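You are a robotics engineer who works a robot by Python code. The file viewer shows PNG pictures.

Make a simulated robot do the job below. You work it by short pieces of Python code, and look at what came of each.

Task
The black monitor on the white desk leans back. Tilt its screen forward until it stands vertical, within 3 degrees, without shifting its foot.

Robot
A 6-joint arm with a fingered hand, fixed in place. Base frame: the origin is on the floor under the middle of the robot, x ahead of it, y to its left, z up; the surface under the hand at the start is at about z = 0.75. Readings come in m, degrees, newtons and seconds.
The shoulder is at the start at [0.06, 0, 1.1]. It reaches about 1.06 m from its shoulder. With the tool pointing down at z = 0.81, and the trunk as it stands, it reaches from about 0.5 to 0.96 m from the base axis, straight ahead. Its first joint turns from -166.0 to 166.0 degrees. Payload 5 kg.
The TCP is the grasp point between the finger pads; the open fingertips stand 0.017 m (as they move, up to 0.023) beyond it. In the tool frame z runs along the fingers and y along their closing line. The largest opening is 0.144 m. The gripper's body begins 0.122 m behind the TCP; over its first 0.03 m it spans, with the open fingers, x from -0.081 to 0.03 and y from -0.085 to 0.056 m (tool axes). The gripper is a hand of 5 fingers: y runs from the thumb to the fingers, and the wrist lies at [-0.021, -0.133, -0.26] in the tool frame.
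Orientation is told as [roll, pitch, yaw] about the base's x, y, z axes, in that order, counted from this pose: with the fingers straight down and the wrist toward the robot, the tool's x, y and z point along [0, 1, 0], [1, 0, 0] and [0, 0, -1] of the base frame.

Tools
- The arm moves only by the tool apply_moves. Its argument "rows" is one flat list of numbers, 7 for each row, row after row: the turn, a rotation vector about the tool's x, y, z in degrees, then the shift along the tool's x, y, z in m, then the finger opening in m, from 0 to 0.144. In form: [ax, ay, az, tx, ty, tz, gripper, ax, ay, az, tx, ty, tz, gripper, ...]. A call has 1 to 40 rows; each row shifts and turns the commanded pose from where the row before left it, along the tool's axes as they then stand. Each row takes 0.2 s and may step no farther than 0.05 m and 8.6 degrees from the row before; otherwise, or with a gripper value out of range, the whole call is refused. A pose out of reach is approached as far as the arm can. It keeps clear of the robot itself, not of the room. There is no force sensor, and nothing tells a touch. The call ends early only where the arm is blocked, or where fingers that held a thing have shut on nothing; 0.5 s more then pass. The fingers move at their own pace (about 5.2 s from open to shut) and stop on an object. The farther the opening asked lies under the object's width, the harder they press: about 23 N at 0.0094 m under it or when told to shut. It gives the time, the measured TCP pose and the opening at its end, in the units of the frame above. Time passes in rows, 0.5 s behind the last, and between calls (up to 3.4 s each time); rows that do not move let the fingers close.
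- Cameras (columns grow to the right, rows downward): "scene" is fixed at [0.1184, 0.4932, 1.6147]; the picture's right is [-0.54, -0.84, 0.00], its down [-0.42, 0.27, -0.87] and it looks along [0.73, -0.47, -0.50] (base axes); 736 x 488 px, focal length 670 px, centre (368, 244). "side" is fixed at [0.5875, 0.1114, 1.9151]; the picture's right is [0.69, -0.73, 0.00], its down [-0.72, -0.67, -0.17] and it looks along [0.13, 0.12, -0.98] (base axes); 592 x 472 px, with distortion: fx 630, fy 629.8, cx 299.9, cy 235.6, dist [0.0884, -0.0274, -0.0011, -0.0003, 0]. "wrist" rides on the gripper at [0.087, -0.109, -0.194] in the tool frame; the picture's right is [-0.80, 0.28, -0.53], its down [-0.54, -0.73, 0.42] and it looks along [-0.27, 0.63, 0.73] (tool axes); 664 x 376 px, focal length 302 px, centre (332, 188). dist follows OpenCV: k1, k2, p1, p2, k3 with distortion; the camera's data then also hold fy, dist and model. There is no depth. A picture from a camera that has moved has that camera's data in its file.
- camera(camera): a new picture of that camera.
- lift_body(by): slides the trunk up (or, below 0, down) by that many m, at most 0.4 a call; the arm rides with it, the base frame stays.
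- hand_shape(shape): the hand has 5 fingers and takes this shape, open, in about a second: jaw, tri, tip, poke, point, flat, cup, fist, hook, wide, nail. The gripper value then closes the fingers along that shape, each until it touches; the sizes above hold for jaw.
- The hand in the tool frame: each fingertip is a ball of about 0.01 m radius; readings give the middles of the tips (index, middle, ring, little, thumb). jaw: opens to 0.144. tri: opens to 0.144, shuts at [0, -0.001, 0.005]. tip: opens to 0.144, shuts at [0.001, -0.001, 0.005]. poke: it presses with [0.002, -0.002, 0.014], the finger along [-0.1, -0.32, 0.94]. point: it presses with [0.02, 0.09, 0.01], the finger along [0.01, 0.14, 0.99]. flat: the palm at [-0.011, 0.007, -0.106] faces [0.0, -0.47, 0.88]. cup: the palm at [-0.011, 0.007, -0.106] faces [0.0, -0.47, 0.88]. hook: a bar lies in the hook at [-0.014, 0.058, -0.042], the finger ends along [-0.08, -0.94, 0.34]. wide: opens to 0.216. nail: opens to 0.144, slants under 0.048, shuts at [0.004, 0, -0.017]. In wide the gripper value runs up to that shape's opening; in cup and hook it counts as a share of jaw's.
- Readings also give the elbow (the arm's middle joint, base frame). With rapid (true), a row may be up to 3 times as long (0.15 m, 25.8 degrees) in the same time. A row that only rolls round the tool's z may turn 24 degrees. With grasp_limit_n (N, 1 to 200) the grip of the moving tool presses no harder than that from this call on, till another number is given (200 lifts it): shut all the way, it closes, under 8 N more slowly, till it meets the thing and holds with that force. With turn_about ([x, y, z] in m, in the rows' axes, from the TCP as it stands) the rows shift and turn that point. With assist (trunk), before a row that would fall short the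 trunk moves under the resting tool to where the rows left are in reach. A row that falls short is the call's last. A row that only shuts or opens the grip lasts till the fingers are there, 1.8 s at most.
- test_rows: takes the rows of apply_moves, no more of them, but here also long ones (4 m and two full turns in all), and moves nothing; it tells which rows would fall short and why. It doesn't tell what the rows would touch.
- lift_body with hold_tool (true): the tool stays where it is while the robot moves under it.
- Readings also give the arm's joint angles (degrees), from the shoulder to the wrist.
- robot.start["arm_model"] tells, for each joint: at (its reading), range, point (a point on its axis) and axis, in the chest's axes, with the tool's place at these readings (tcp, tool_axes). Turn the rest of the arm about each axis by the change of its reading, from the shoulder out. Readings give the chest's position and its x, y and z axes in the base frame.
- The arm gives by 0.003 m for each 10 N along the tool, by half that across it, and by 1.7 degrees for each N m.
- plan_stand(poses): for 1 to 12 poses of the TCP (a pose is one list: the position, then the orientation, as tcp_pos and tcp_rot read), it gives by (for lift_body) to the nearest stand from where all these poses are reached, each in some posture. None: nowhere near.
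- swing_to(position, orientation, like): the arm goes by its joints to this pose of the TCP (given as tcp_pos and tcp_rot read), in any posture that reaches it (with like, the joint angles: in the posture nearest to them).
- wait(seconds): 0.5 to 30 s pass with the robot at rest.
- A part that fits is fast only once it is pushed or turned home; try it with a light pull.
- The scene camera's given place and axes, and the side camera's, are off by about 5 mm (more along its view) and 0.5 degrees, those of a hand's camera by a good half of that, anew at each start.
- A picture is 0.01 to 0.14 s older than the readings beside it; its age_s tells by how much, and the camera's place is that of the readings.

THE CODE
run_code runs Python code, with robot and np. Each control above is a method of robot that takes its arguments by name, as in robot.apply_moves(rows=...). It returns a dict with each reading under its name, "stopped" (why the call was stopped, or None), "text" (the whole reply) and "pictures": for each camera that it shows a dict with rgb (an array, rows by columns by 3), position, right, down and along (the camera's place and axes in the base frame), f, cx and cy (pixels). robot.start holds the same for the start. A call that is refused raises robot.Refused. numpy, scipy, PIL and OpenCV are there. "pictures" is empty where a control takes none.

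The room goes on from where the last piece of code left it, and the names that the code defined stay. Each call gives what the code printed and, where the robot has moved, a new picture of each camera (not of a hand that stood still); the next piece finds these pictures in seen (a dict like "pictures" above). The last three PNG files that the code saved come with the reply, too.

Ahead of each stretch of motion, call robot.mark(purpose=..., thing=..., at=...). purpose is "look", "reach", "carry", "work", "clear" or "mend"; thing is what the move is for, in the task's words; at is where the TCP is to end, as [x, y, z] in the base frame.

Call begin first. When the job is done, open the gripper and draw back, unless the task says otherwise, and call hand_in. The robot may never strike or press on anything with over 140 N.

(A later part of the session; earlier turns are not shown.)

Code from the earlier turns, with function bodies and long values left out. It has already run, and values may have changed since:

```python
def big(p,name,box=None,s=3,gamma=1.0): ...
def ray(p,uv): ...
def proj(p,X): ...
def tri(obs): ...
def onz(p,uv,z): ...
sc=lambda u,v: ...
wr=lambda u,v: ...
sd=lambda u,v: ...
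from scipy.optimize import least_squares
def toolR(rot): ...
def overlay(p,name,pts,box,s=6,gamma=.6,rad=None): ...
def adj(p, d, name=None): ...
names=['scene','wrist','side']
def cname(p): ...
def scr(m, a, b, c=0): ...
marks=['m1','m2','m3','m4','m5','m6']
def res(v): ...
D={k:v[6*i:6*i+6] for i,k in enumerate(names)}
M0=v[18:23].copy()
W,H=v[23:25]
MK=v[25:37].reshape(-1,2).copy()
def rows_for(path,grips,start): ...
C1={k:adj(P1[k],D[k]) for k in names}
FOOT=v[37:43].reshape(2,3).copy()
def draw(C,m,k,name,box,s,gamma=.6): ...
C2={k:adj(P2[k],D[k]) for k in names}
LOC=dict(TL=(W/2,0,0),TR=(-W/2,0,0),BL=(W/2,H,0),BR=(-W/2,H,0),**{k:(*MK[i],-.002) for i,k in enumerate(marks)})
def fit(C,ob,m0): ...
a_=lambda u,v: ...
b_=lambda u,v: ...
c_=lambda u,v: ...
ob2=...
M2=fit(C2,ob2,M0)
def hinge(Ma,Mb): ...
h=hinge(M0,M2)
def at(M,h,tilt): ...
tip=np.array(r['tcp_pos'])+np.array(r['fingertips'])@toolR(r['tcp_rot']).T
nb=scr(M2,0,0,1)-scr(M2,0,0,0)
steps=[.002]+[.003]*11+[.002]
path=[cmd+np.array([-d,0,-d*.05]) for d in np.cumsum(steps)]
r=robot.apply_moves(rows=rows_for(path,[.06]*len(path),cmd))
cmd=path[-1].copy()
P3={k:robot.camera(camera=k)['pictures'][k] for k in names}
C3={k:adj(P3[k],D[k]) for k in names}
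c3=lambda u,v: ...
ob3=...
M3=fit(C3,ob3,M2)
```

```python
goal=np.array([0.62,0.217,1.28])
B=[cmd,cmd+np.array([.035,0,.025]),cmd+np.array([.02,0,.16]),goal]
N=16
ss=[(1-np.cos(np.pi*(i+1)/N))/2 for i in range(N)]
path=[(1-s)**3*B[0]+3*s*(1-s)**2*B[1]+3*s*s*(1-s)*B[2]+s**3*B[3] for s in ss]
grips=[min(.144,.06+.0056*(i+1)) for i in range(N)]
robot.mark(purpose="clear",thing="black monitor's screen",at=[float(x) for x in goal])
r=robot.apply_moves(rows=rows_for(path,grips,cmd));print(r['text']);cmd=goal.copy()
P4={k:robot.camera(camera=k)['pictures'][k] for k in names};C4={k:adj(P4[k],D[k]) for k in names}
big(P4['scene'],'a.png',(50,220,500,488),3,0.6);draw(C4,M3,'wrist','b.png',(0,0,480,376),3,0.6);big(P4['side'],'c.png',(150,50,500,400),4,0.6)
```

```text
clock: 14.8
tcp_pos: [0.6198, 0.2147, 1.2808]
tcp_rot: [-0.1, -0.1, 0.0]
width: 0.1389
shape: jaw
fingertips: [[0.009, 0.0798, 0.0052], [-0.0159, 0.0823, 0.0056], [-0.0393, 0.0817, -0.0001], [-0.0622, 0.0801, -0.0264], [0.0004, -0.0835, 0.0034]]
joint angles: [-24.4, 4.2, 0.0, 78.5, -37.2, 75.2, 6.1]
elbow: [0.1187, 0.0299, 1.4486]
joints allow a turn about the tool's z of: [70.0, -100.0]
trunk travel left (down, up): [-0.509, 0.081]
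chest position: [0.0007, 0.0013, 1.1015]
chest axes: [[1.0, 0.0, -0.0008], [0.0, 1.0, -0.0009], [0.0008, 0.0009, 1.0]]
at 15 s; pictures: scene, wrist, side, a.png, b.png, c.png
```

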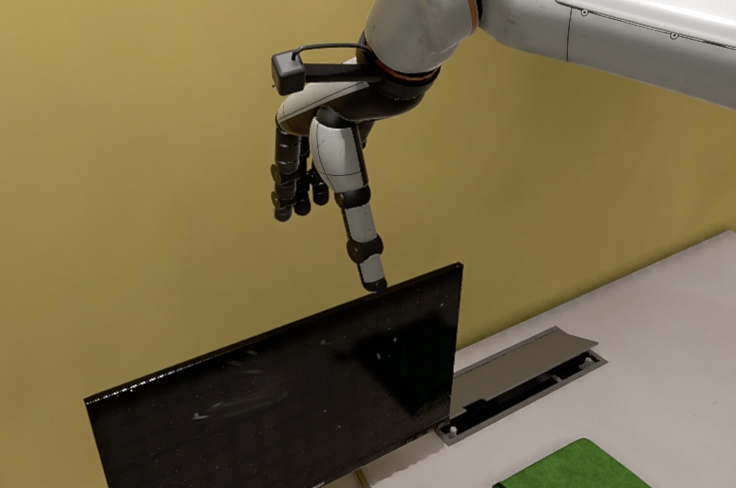

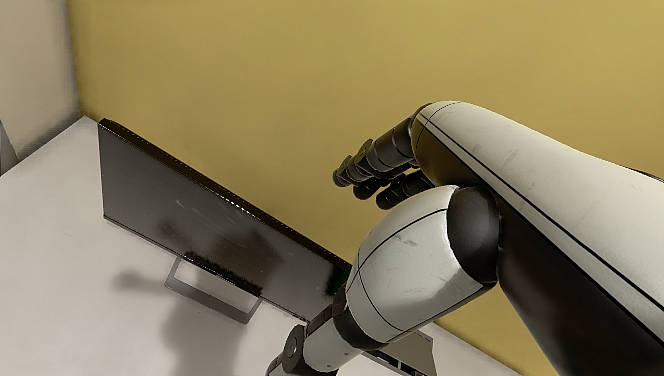

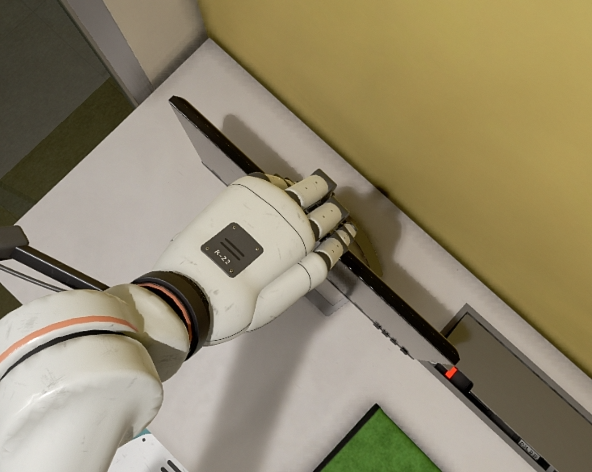

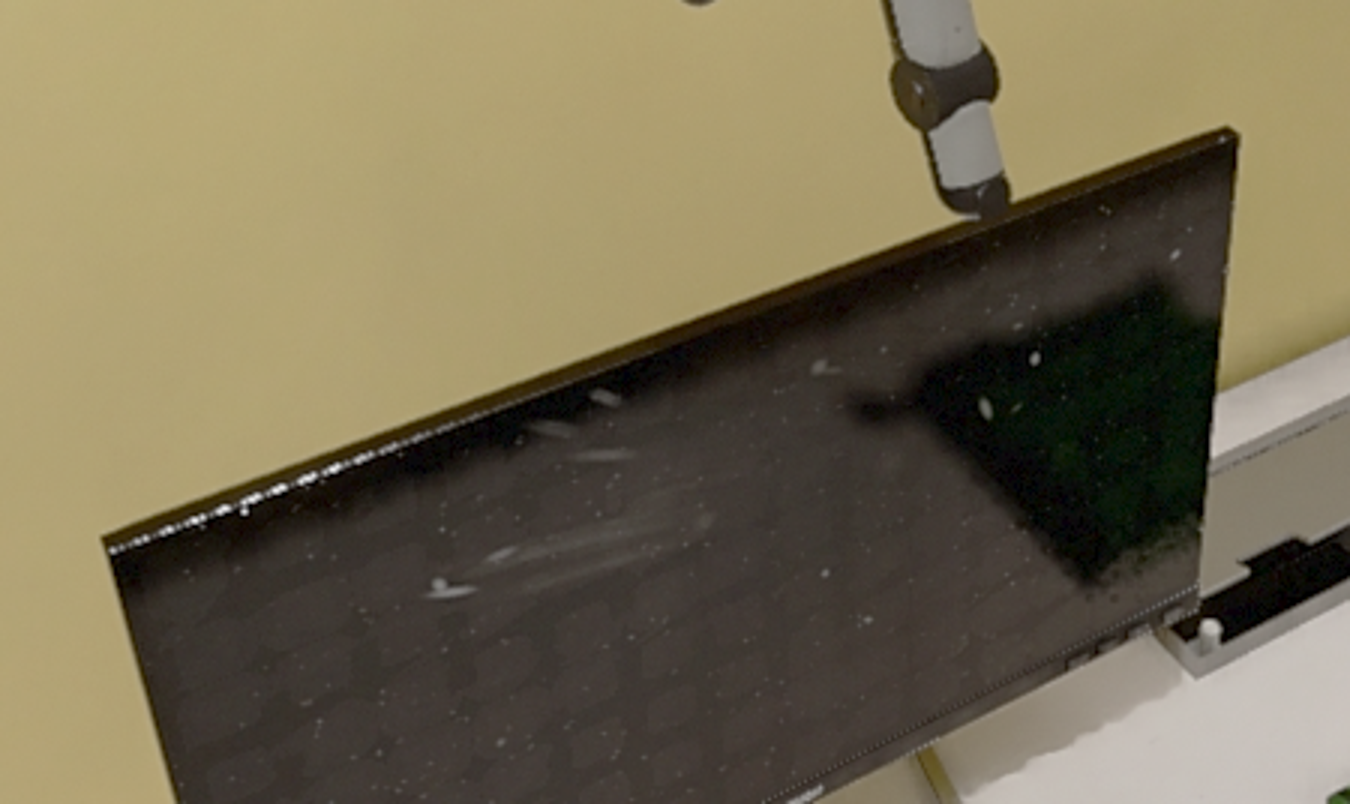

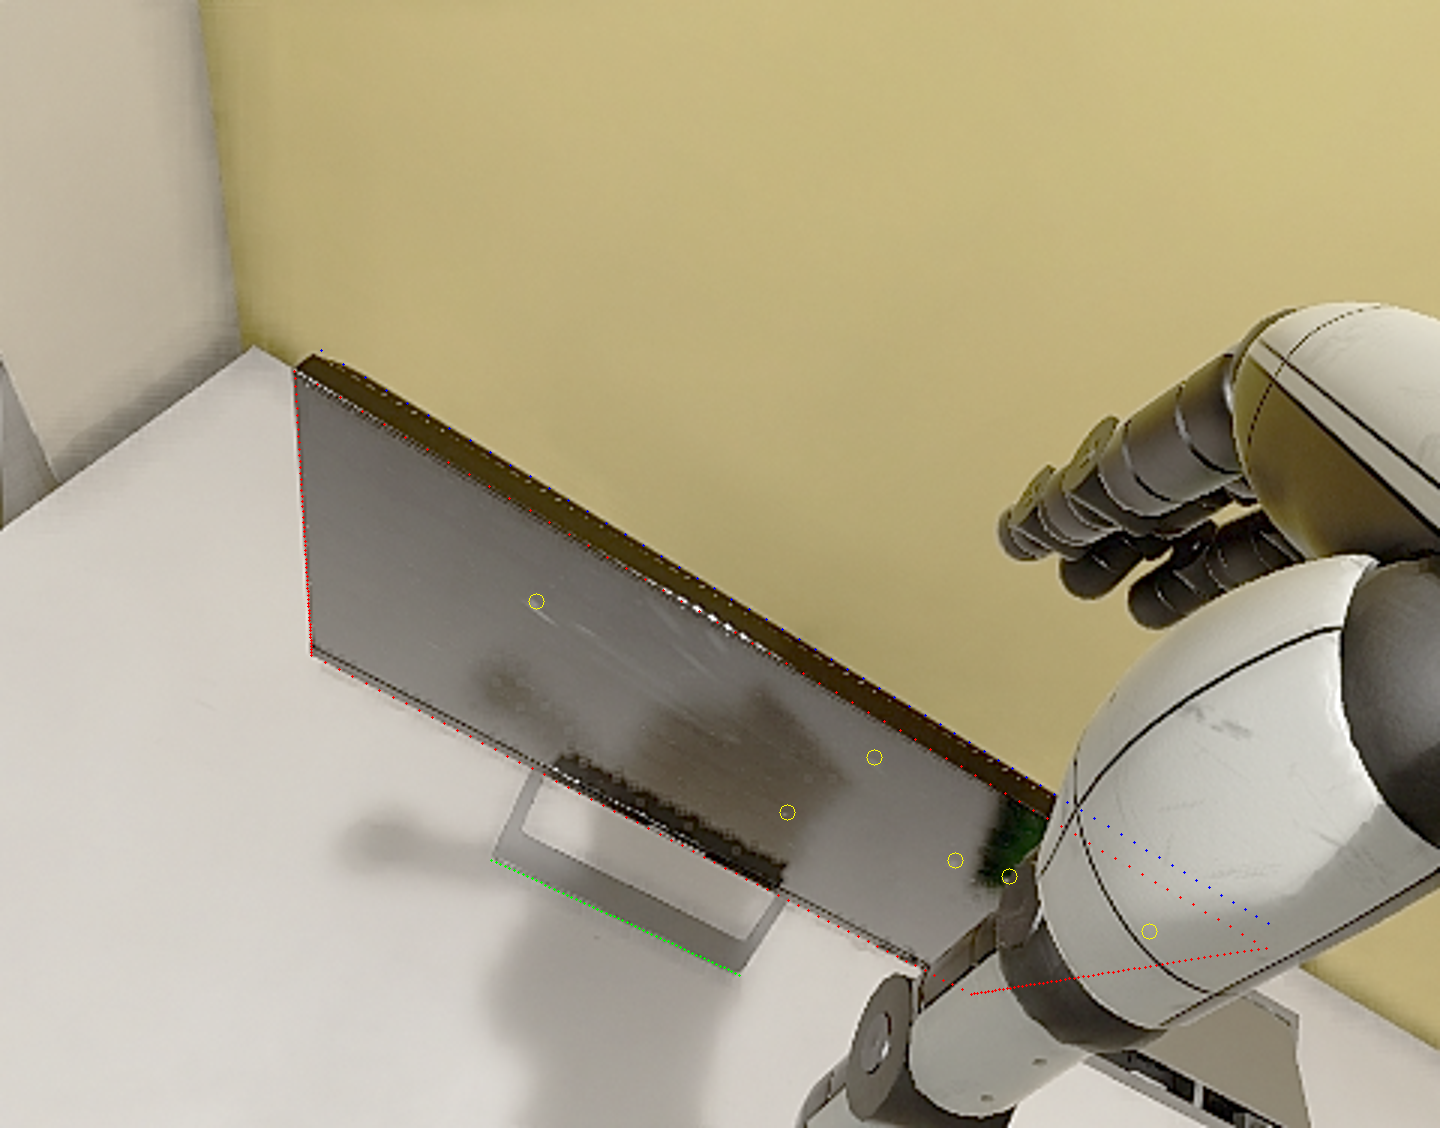

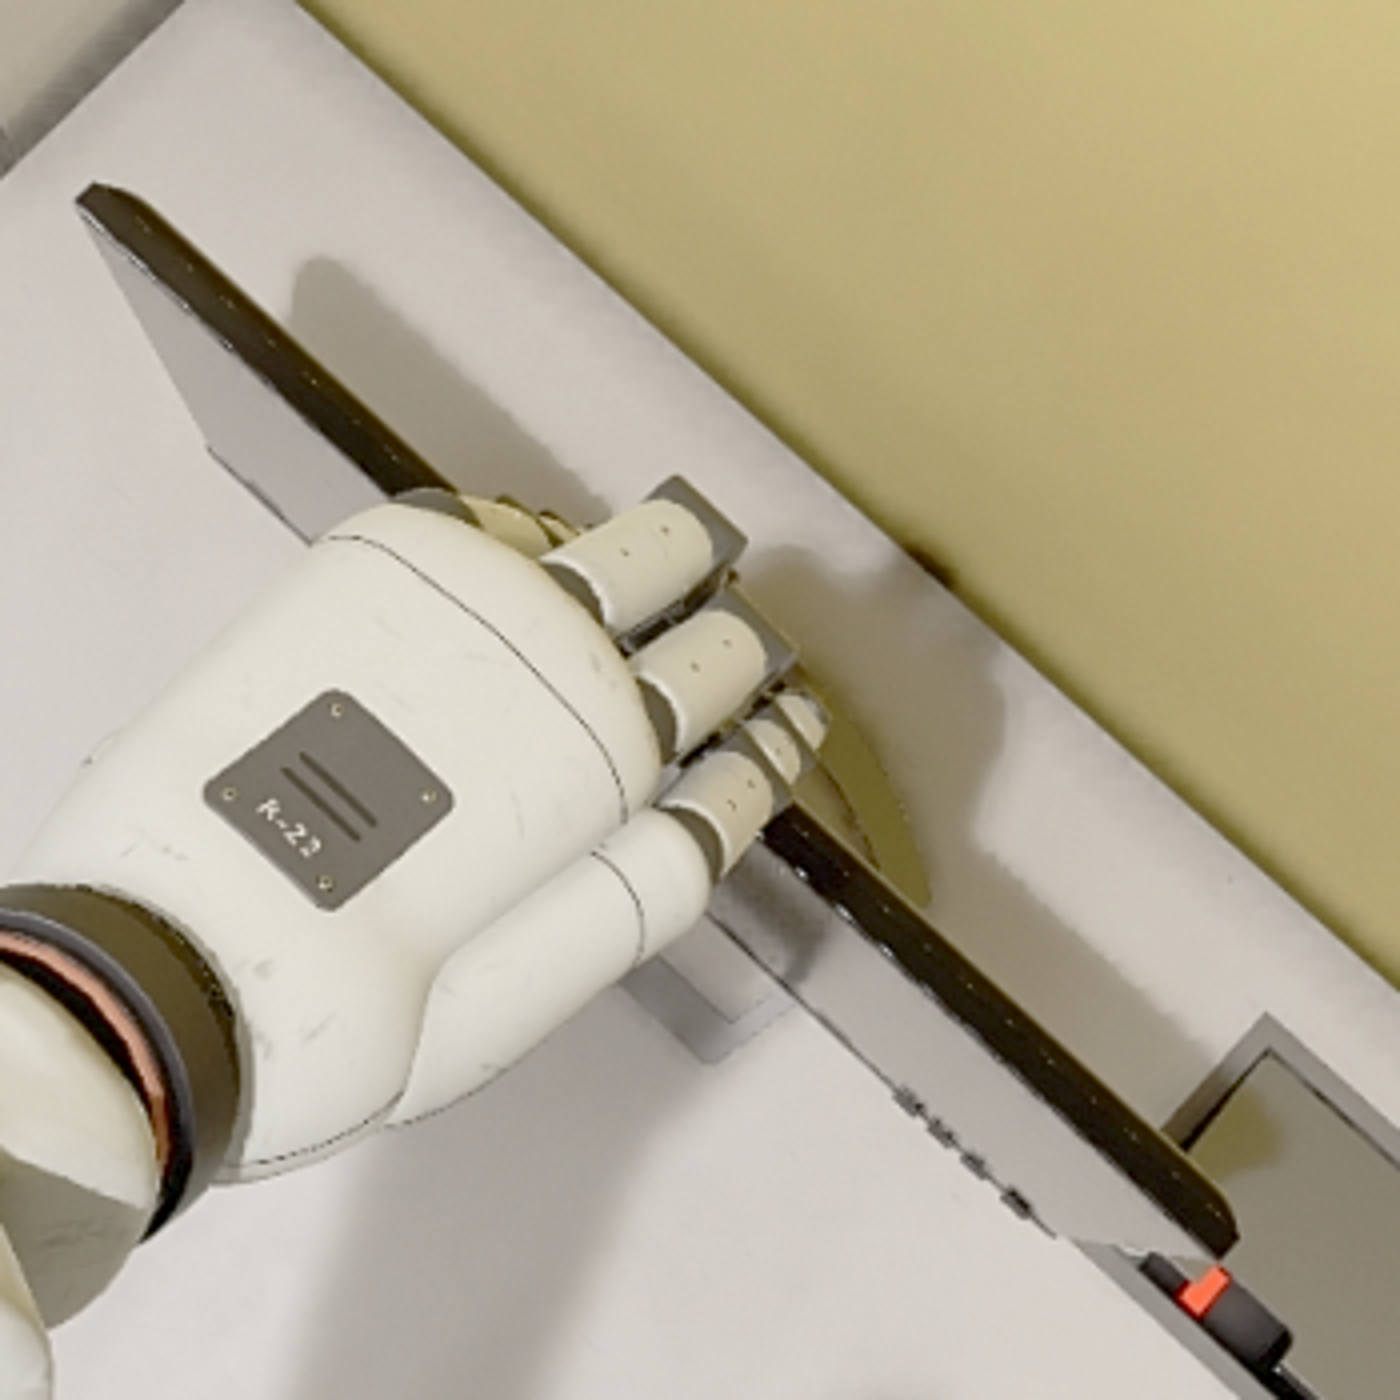

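Request:
hand_in()

```text
Handed in.
```

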